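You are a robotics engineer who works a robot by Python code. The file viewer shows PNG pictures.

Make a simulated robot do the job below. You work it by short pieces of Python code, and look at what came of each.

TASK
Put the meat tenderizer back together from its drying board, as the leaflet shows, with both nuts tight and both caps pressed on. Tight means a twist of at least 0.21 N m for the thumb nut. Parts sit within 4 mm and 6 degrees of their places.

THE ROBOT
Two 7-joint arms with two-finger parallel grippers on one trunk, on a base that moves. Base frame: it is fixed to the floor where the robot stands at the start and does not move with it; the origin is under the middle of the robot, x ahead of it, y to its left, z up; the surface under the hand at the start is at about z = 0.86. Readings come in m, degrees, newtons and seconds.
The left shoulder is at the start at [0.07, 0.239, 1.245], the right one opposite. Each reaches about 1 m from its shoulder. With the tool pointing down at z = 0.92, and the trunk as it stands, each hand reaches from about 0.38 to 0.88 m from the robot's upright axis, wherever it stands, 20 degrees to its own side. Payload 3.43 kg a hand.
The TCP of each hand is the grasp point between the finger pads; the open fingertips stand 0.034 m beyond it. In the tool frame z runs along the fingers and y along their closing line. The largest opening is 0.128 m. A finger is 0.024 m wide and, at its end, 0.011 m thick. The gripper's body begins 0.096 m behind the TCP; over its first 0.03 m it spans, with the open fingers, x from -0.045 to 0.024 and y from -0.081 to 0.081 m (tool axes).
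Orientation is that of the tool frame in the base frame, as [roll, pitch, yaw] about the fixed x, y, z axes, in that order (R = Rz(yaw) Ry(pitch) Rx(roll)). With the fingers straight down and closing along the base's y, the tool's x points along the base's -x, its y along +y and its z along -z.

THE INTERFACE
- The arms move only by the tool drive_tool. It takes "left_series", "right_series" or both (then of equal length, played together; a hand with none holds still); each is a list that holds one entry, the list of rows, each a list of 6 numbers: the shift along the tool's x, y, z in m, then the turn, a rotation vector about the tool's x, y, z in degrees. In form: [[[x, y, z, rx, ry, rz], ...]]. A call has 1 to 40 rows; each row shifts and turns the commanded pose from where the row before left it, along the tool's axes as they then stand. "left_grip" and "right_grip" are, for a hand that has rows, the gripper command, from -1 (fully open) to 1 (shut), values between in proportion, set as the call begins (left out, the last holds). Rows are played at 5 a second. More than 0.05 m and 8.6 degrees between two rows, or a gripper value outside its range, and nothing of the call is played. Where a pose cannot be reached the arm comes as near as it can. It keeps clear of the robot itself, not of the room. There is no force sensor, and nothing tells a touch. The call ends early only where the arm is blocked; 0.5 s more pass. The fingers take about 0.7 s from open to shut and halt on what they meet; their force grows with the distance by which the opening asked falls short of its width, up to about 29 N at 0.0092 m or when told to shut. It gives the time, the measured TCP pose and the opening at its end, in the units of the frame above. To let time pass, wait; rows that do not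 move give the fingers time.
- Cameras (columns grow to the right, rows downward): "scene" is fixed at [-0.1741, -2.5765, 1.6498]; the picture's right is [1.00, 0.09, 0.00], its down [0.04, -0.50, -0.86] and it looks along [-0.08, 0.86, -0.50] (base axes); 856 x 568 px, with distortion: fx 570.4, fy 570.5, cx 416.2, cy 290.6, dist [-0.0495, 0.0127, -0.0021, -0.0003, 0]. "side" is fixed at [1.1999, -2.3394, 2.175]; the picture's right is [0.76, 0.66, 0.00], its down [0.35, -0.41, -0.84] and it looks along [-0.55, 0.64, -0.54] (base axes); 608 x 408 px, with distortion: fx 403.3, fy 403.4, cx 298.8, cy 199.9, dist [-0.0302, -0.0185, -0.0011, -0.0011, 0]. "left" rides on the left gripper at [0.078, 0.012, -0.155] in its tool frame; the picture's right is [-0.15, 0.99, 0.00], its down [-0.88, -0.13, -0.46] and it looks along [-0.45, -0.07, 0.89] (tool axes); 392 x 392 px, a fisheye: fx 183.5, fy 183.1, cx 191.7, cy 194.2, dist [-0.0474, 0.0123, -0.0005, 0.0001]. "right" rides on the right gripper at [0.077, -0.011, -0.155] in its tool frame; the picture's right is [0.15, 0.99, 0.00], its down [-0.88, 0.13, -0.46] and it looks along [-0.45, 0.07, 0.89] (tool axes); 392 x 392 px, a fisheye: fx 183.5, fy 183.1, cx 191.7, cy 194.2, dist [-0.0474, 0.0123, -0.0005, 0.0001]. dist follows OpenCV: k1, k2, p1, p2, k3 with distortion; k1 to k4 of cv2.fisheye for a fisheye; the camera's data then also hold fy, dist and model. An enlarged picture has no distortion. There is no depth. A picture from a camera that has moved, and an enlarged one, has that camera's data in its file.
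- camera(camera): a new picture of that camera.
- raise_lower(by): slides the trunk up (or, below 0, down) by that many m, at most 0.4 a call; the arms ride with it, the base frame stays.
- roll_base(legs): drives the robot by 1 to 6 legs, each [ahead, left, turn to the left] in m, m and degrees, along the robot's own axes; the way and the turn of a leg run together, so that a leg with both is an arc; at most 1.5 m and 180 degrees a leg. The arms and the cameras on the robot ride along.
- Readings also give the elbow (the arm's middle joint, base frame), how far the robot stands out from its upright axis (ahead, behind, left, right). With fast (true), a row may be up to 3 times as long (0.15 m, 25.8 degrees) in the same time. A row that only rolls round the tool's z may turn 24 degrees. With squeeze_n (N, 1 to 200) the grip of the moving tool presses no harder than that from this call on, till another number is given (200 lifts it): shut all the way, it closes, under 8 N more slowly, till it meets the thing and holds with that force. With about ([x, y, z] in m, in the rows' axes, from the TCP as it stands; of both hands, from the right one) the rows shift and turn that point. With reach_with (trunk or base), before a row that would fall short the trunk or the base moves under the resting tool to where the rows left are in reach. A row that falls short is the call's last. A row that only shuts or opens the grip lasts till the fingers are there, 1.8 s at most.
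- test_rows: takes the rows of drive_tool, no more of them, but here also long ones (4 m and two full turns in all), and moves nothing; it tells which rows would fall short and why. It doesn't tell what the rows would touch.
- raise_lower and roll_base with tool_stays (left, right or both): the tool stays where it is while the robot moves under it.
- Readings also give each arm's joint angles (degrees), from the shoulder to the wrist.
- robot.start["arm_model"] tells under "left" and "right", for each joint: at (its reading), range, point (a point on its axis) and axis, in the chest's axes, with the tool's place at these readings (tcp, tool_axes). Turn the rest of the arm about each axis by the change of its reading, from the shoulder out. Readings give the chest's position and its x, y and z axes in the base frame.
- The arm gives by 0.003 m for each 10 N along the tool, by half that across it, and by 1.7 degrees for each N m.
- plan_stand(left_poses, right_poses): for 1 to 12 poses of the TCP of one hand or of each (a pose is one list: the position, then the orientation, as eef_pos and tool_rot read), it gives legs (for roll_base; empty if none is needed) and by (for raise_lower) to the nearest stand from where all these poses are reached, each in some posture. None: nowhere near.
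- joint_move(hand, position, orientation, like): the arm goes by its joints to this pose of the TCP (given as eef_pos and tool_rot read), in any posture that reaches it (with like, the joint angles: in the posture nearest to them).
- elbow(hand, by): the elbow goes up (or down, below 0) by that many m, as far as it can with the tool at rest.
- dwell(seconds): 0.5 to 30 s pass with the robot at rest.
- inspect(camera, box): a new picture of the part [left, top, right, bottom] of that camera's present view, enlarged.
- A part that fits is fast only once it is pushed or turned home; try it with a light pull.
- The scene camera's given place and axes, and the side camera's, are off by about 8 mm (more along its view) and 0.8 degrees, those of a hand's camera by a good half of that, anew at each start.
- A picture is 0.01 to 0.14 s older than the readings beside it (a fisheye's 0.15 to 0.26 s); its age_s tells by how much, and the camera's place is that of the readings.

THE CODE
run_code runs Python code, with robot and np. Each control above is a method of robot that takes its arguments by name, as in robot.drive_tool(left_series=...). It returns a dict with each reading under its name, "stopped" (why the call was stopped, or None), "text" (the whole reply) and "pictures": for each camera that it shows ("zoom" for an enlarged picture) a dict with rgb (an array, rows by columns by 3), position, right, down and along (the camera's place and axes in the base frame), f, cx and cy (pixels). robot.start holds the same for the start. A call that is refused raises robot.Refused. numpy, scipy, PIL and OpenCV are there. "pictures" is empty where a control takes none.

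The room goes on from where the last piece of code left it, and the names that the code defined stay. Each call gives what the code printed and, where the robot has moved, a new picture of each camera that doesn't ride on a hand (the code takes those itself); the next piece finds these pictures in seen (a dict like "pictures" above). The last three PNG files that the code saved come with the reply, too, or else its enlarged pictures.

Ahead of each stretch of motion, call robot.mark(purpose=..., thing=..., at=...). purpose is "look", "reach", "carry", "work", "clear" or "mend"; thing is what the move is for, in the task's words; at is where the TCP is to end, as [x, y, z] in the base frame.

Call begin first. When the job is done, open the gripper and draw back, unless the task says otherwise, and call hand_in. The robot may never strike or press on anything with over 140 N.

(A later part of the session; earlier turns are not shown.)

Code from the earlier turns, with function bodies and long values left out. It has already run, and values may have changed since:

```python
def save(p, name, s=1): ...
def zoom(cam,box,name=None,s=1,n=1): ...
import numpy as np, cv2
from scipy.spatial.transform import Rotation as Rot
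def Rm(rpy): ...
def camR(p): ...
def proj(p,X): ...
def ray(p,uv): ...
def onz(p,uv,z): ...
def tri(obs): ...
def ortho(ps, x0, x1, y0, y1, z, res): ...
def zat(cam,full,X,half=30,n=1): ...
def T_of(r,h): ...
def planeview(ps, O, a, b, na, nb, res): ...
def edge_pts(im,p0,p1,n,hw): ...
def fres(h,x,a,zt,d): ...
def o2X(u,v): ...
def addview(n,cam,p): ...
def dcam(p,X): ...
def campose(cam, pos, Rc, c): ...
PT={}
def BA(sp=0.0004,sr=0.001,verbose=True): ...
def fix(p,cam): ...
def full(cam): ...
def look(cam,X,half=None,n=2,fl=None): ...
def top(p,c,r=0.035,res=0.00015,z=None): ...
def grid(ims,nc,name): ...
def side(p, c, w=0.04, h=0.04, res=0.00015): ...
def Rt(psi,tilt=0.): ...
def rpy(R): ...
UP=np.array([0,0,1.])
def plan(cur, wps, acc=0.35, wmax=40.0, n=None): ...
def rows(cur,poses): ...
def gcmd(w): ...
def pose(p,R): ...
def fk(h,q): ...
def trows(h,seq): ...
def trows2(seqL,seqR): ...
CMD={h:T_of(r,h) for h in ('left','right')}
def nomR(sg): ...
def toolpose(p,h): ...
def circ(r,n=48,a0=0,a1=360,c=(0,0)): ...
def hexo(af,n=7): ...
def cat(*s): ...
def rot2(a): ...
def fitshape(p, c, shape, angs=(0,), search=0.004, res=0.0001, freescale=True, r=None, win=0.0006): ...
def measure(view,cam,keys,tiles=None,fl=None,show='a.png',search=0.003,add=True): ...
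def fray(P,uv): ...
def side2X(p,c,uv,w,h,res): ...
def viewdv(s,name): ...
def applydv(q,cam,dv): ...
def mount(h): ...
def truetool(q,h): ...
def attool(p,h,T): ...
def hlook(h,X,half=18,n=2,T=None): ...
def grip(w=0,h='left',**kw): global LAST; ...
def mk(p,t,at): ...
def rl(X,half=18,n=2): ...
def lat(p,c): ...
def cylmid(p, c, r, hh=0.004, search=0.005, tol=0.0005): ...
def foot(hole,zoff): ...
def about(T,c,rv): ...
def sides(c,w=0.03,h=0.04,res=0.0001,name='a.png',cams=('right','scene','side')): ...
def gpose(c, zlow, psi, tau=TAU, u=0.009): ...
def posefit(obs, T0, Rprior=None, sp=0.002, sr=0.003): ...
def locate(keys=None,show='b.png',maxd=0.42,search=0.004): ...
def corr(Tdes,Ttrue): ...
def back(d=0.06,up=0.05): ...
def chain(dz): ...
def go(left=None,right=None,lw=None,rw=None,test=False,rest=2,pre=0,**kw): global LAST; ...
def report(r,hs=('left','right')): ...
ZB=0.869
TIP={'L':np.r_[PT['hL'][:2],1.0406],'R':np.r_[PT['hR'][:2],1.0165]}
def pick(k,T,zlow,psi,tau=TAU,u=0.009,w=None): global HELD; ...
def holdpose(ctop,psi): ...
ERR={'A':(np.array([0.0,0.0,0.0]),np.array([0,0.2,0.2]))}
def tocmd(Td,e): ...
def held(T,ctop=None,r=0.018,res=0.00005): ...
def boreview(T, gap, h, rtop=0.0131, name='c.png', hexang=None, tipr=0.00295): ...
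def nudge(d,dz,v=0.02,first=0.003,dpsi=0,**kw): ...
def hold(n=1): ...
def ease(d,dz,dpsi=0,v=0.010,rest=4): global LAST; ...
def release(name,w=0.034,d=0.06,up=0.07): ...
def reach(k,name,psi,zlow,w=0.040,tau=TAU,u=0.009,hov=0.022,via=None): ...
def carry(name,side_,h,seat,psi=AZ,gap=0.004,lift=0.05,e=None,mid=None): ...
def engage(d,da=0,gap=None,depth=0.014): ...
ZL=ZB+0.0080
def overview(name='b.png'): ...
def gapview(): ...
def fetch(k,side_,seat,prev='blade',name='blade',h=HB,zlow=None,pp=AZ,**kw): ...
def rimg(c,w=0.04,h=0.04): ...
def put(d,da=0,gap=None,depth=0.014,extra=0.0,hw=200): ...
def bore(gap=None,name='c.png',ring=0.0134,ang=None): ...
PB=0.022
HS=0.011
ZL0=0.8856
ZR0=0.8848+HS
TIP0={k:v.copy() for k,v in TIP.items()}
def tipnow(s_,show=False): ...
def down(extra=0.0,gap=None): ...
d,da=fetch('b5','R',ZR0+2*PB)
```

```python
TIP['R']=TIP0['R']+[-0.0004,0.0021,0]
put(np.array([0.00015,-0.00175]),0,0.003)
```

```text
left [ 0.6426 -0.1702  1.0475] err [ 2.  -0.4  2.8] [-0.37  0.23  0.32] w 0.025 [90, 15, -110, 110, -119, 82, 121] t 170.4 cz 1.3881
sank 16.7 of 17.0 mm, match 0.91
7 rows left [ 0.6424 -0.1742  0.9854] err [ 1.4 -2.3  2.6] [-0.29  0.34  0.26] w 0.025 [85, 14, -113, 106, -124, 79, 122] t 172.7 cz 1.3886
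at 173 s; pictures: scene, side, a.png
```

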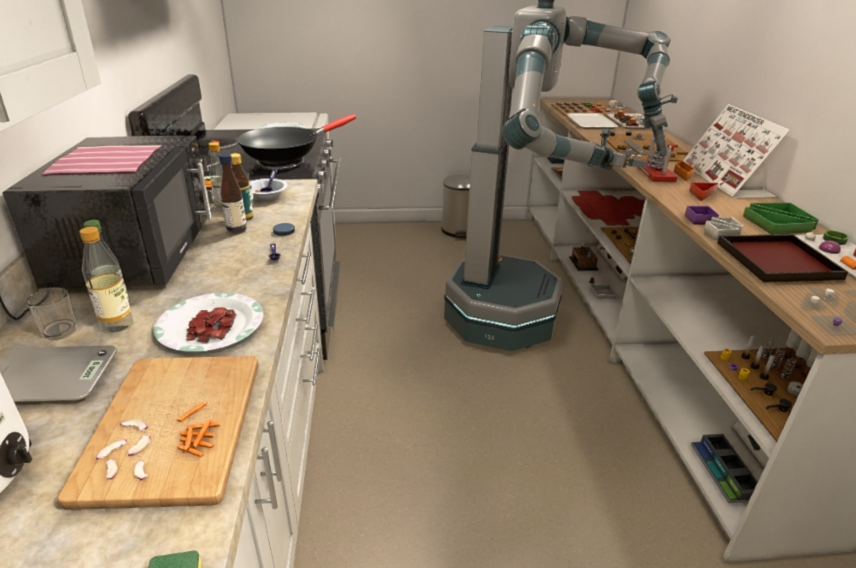

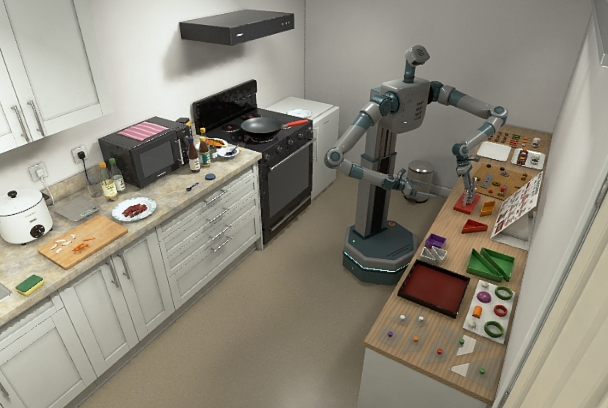

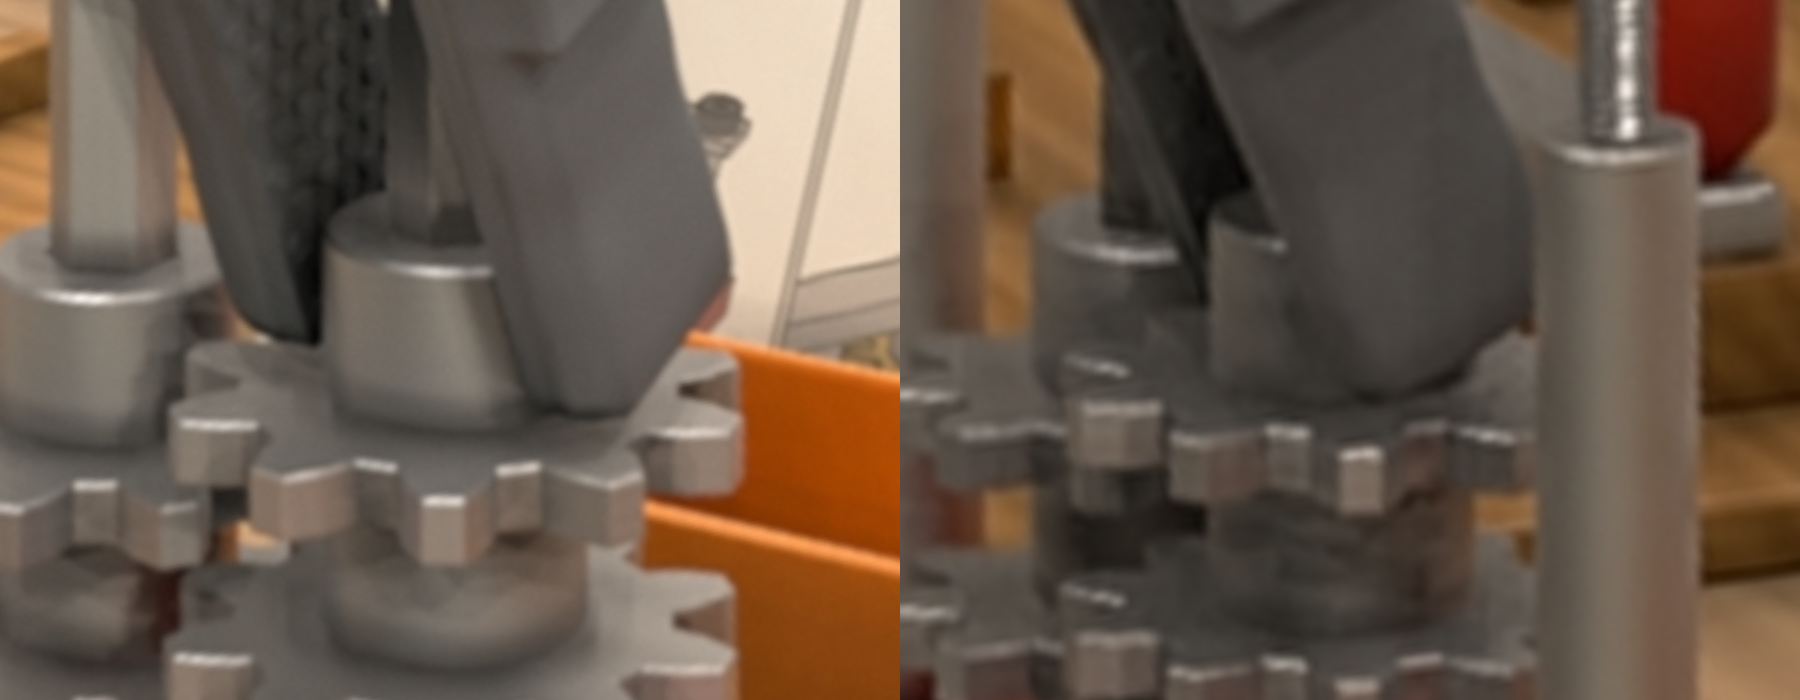

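```python
PB=0.0222
d,da=fetch('b2','L',ZL0+3*PB-0.0005)
```

```text
grip 0.0343 None 173.6
5 rows left [ 0.5816 -0.178   1.0563] err [ 0.4 -1.   3.5] [-0.28  0.24  0.26] w 0.0343 [89, 12, -109, 117, -118, 87, 129] t 175.1 cz 1.3899
18 rows left [0.7056 0.3771 0.9357] err [-2.5 -0.4  2.1] [-0.39  0.33  0.55] w 0.0404 [81, 77, -119, 80, -54, 44, -82] t 180.2 cz 1.3876
locate ['b2', 'g1', 'g2', 'crank', 'ph2', 'ph3', 'ph1', 'nutA'] true-cmd [-1.57  0.23  1.11] [-0.49  0.37  0.38] sd [0.14 0.13 0.27] max 0.5 | read [-1.9 -0.5  1.5]
3 rows left [0.7072 0.3769 0.9136] err [-1.7 -0.2  1.8] [-0.41  0.47  0.44] w 0.0404 [81, 74, -122, 78, -50, 42, -85] t 181.3 cz 1.3858
grip 0.0254 None 181.8
19 rows left [ 0.6386 -0.1269  1.0893] err [1.1 0.1 3.4] [-0.25  0.46  0.22] w 0.0254 [89, 23, -103, 118, -118, 89, 117] t 187.5 cz 1.3864
ring [-0.25  0.03] sc 0.997 inl 0.94 | bore [-0.26  0.07] ang 34.8 sc 0.999 inl 0.95
tip-bore [-0.61 -0.3 ] sc 1.000 inl 0.92 | hex-bore [-0.61 -0.3 ] ang 34.9 inl 0.57
at 188 s; pictures: scene, side, b.png, c.png, a.png
```

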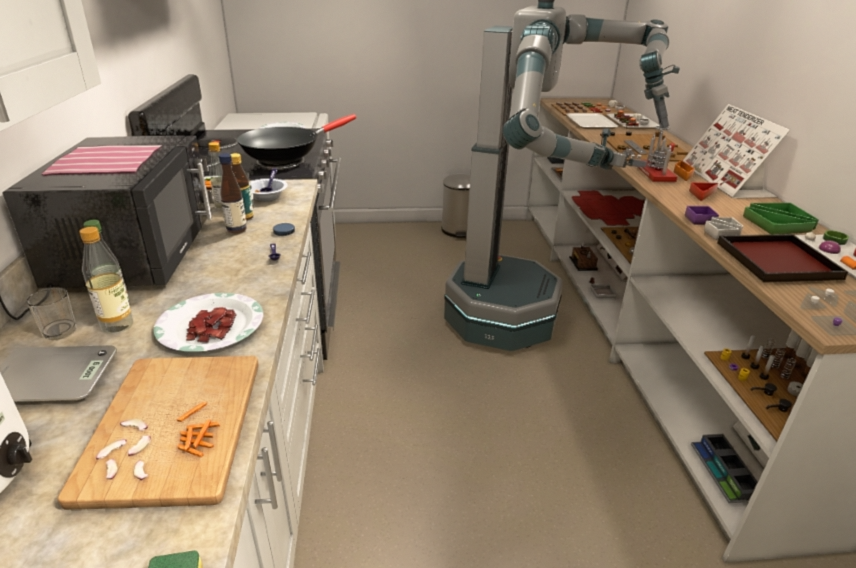

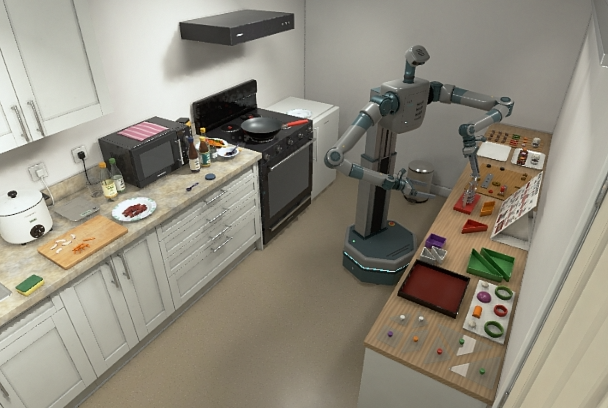

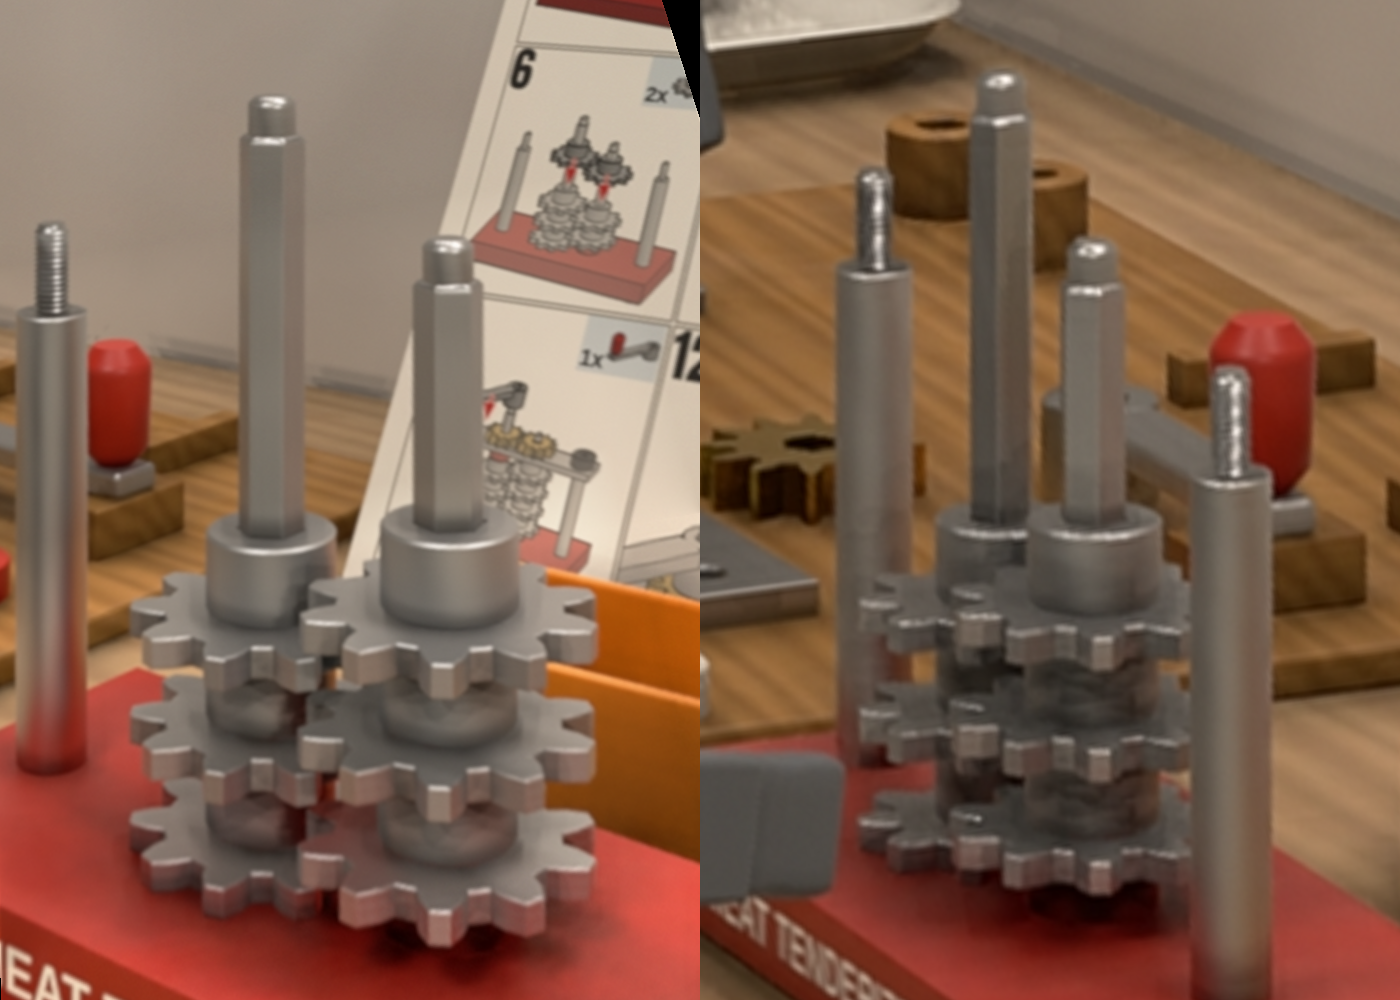

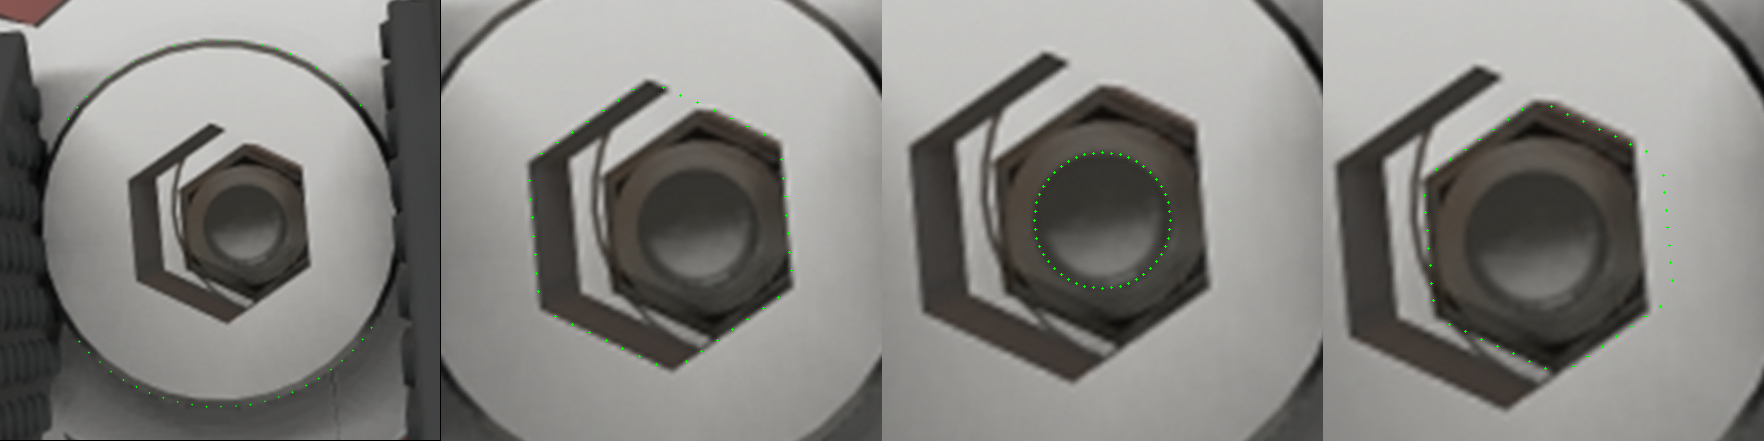

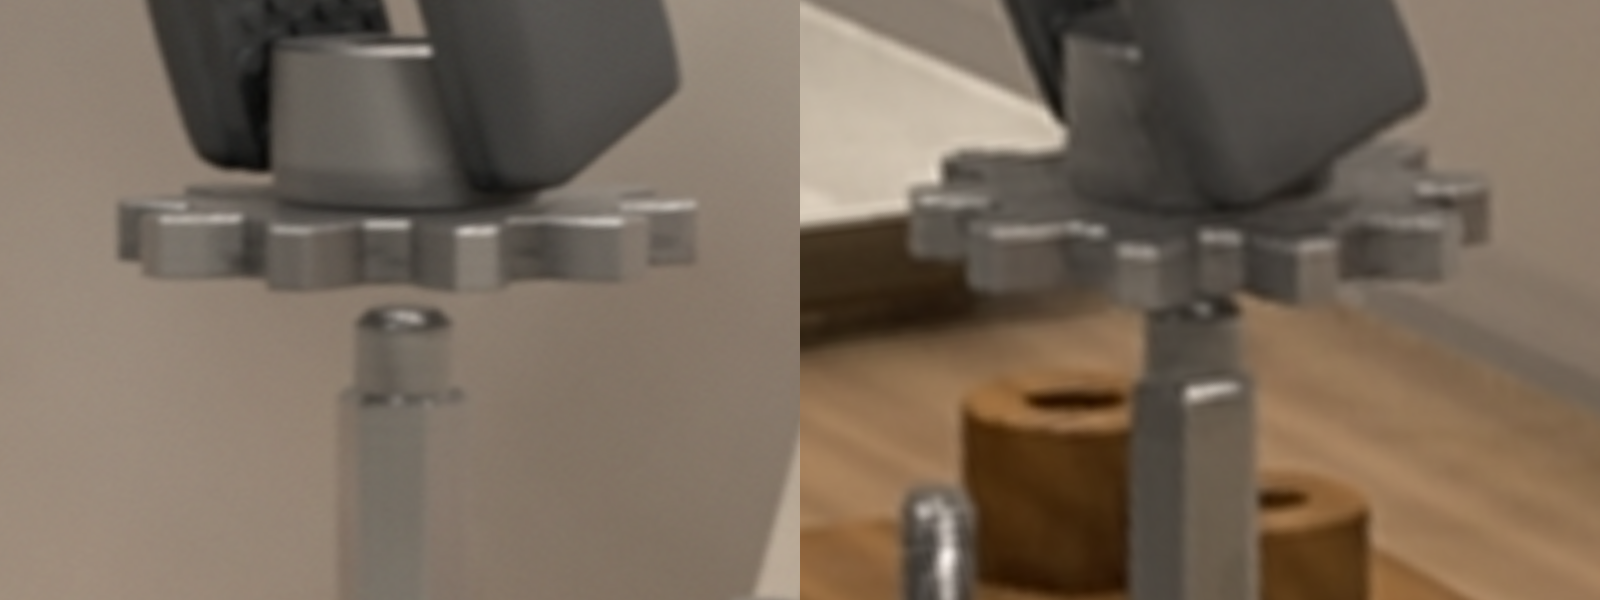

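```python
put(d,0,0.0048)
```

```text
left [ 0.6378 -0.1288  1.0703] err [ 0.9 -1.5  3.2] [-0.25  0.46  0.22] w 0.0254 [88, 22, -104, 117, -120, 87, 118] t 189.8 cz 1.3869
sank 20.2 of 18.8 mm, match 0.88
8 rows left [ 0.6368 -0.1275  0.9969] err [-0.1 -0.2  3.9] [-0.25  0.46  0.22] w 0.0254 [82, 21, -109, 113, -127, 84, 119] t 192.1 cz 1.3833
at 192 s; pictures: scene, side, a.png
```

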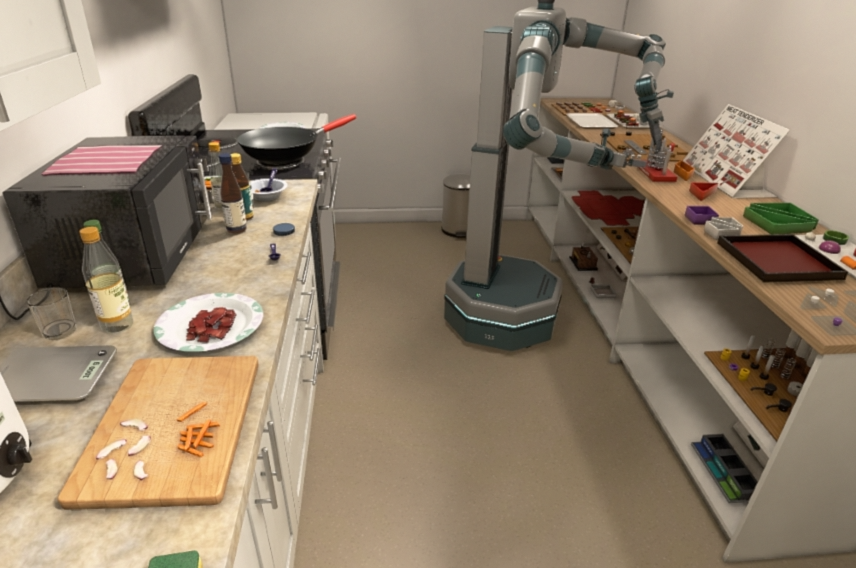

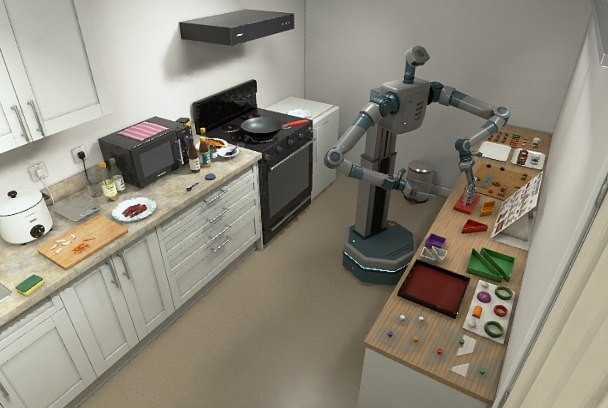

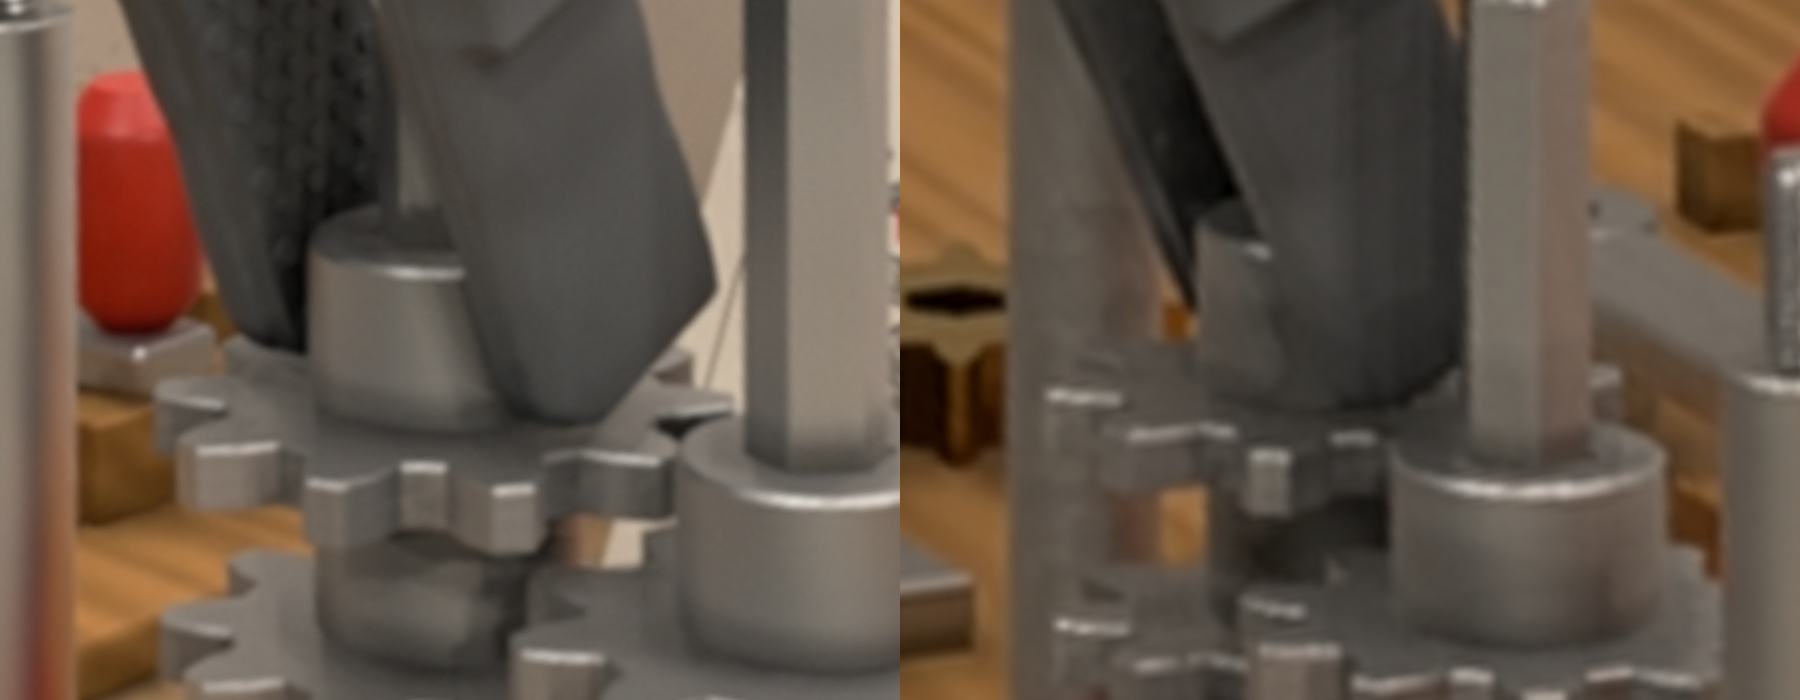

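```python
ERR['L']=(np.array([0.0009,-0.0010,0.0032]),np.array([-0.15,0.35,0.2]))
d,da=fetch('sp2','L',ZL0+4*PB-0.0008,name='red spacer',h=0.0112,zlow=ZB+0.0016)
```

```text
grip 0.0338 None 192.9
5 rows left [ 0.5793 -0.1325  1.0671] err [ 2.2 -0.2  4.1] [-0.07  0.48  0.3 ] w 0.0338 [86, 19, -104, 124, -120, 93, 127] t 194.3 cz 1.389
12 rows left [0.7049 0.0718 0.9297] err [-0.2  0.6  2.5] [-0.11  0.21  0.21] w 0.0398 [78, 48, -116, 113, -140, 61, 96] t 198.0 cz 1.3931
locate ['g2', 'sp2', 'crank', 'ph4'] true-cmd [-0.9   0.85  3.35] [-0.14  0.19  0.17] sd [0.15 0.14 0.34] max 0.2 | read [-2.   1.2  2.8]
3 rows left [0.7052 0.0697 0.9067] err [ 0.1 -0.4  3.5] [-0.21  0.5   0.13] w 0.0398 [77, 46, -118, 110, -141, 59, 97] t 199.1 cz 1.3888
grip 0.0255 None 199.7
12 rows left [ 0.6386 -0.1291  1.0825] err [ 1.5 -1.9  3.7] [-0.06  0.36  0.34] w 0.0255 [90, 22, -105, 117, -118, 87, 118] t 203.4 cz 1.3895
ring [-0.39  0.08] sc 1.002 inl 1.00 | bore [ 0.15 -1.29] ang 35.1 sc 0.992 inl 0.64
tip-bore [-1.34  0.36] sc 0.977 inl 0.79 | hex-bore [-0.63  1.02] ang 35.4 inl 0.67
at 203 s; pictures: scene, side, b.png, c.png, a.png
```

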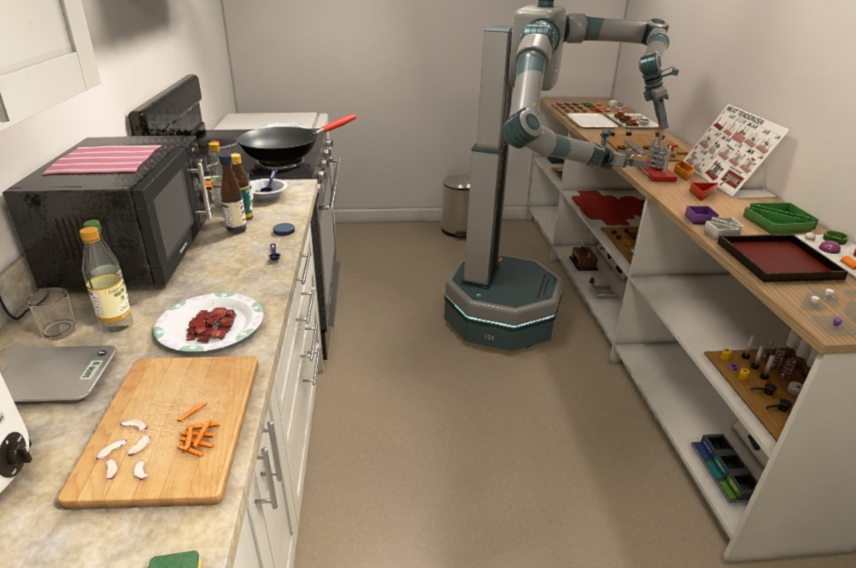

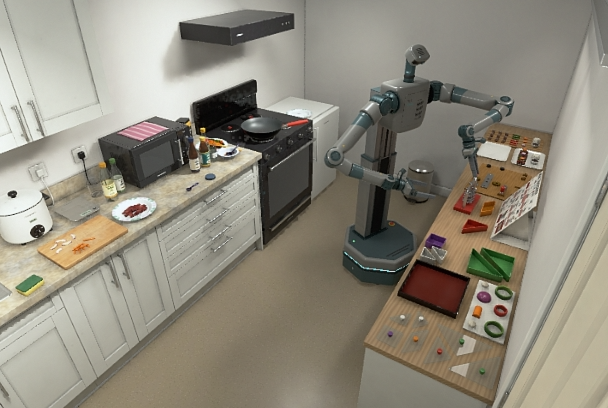

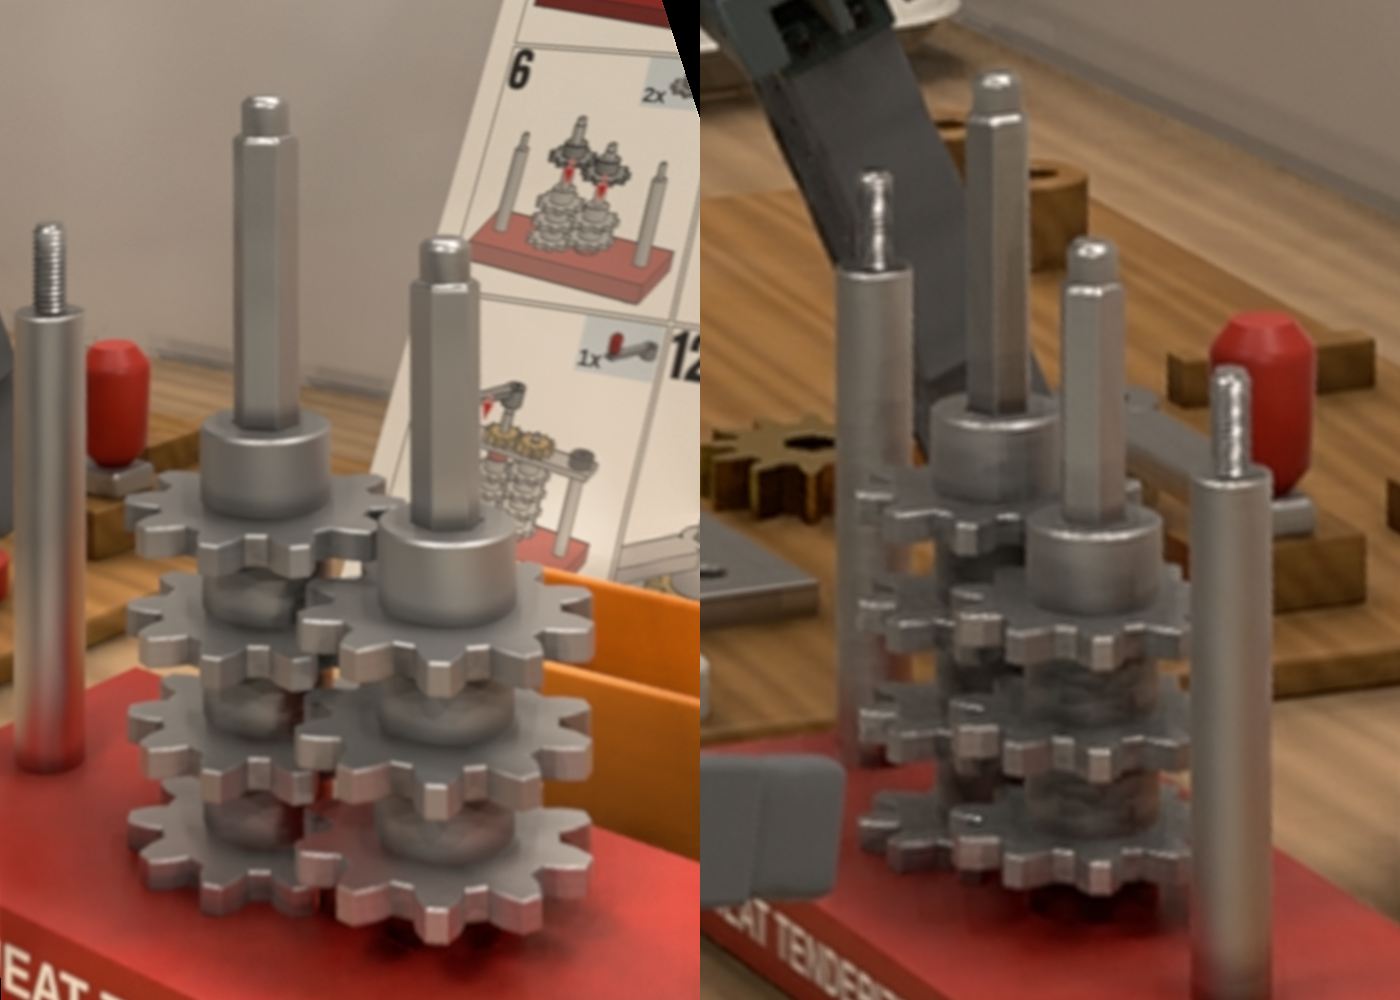

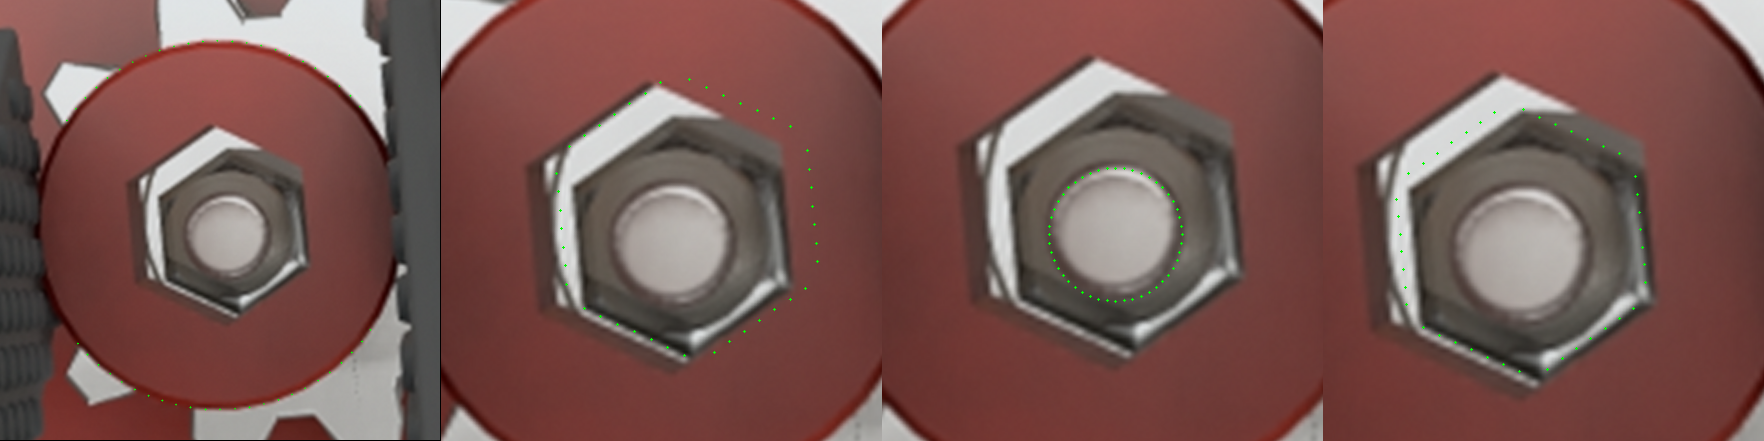

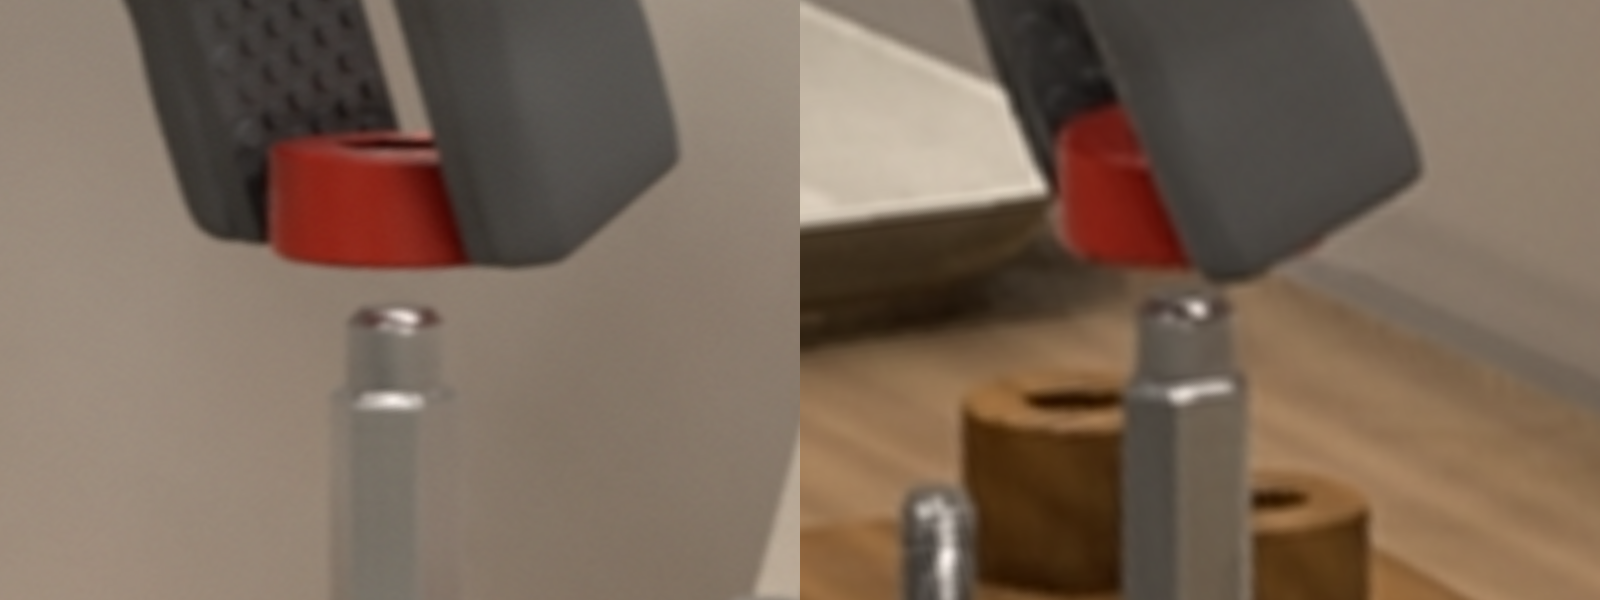

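```python
TIP['L']=TIP0['L']+[-0.0004,0.0006,0]
put(np.array([-0.00122,0.0004]),0,0.0052,hw=150)
```

```text
left [ 0.637  -0.1278  1.0639] err [ 1.1 -1.   4.3] [-0.06  0.36  0.34] w 0.0255 [89, 22, -107, 117, -120, 86, 119] t 205.6 cz 1.386
sank 19.4 of 19.2 mm, match 0.90
6 rows left [ 0.6373 -0.1296  1.0116] err [ 1.  -2.2  4.2] [-0.06  0.36  0.34] w 0.0255 [84, 21, -109, 114, -126, 84, 120] t 207.5 cz 1.386
at 208 s; pictures: scene, side, a.png
```

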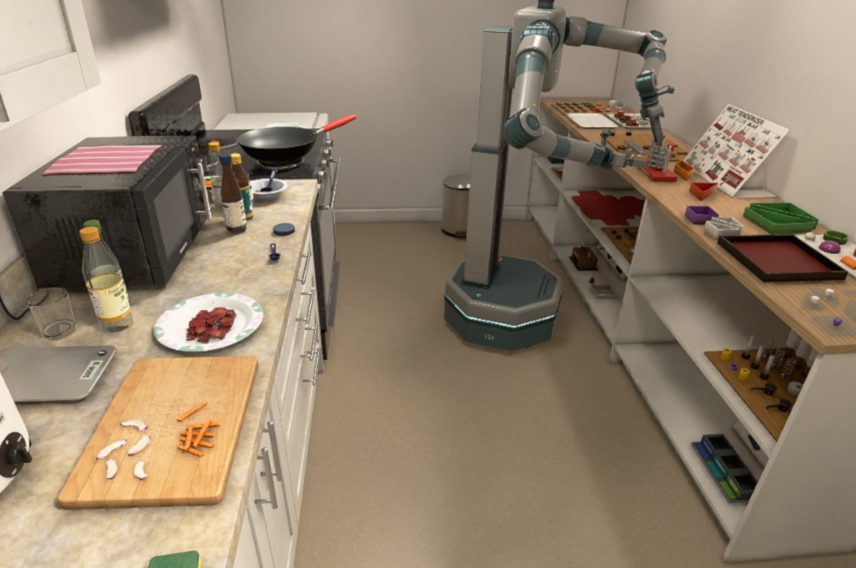

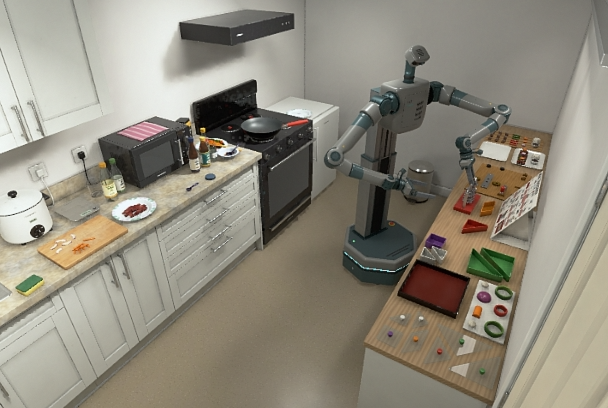

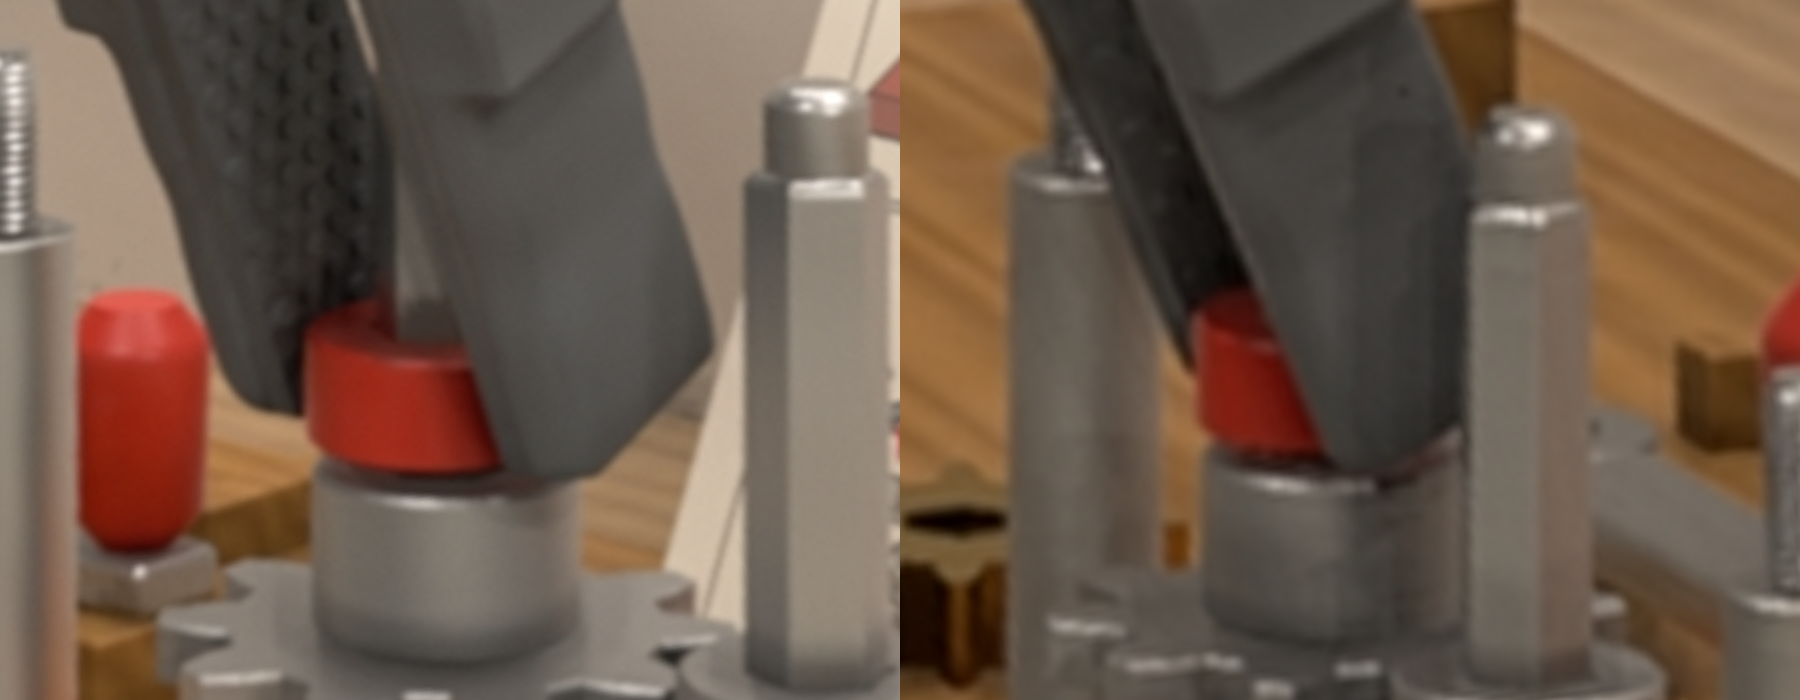

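```python
B,QB=back(0.06,0.07)
for psi in (73.3,58.3,-106.7):
    Pg,Qg=gpose(PT['b4'],ZL,psi);Qm=Rot.from_matrix([QB,Qg]).mean([0.7,0.3]).as_matrix()
    print(psi,trows('left',[(B,QB),(np.array([B[0],-0.02,B[2]]),Qm),(Pg+UP*0.07,Qg),(Pg,Qg)]))
```

```text
73.3 every row is in reach
58.3 every row is in reach
-106.7 every row is in reach
at 208 s; pictures: scene, side
```

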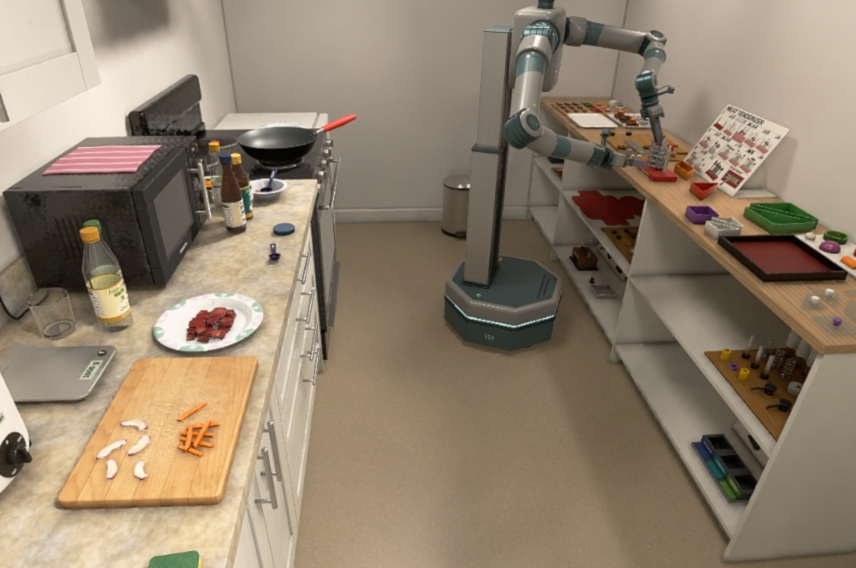

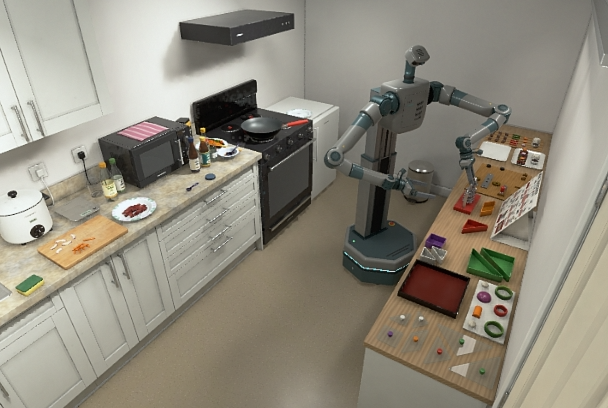

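```python
d,da=fetch('b4','R',ZR0+3*PB-0.0012,prev='red spacer')
```

```text
grip 0.0334 None 208.2
5 rows left [ 0.5769 -0.1333  1.0826] err [ 0.4 -0.9  5.2] [-0.15  0.35  0.  ] w 0.0334 [90, 19, -105, 125, -117, 92, 128] t 209.7 cz 1.3828
14 rows left [0.5908 0.0937 0.9374] err [-1.5  0.1  3.8] [-0.1   0.43  0.35] w 0.0396 [71, 40, -107, 117, -120, 95, 171] t 213.4 cz 1.3926
locate ['b4', 'g1', 'g2', 'crank', 'ph2', 'ph3', 'ph4'] true-cmd [-0.36 -0.42  3.92] [0.02 0.47 0.44] sd [0.14 0.14 0.34] max 0.4 | read [-0.3  0.2  3.3]
3 rows left [0.591  0.0936 0.9136] err [-0.8 -0.2  4.6] [0.05 0.56 0.58] w 0.0396 [69, 39, -107, 114, -122, 93, 171] t 214.5 cz 1.3926
grip 0.0251 None 215.0
20 rows left [ 0.6423 -0.1734  1.0653] err [ 1.2 -1.9  3.5] [-0.02  0.37  0.38] w 0.0251 [88, 16, -105, 110, -118, 86, 118] t 220.3 cz 1.39
ring [0.44 0.1 ] sc 0.998 inl 0.85 | bore [0.44 0.12] ang 49.9 sc 1.001 inl 1.00
tip-bore [-0.72 -0.6 ] sc 1.000 inl 0.81 | hex-bore [-0.72 -0.6 ] ang 49.5 inl 0.55
at 220 s; pictures: scene, side, b.png, c.png, a.png
```

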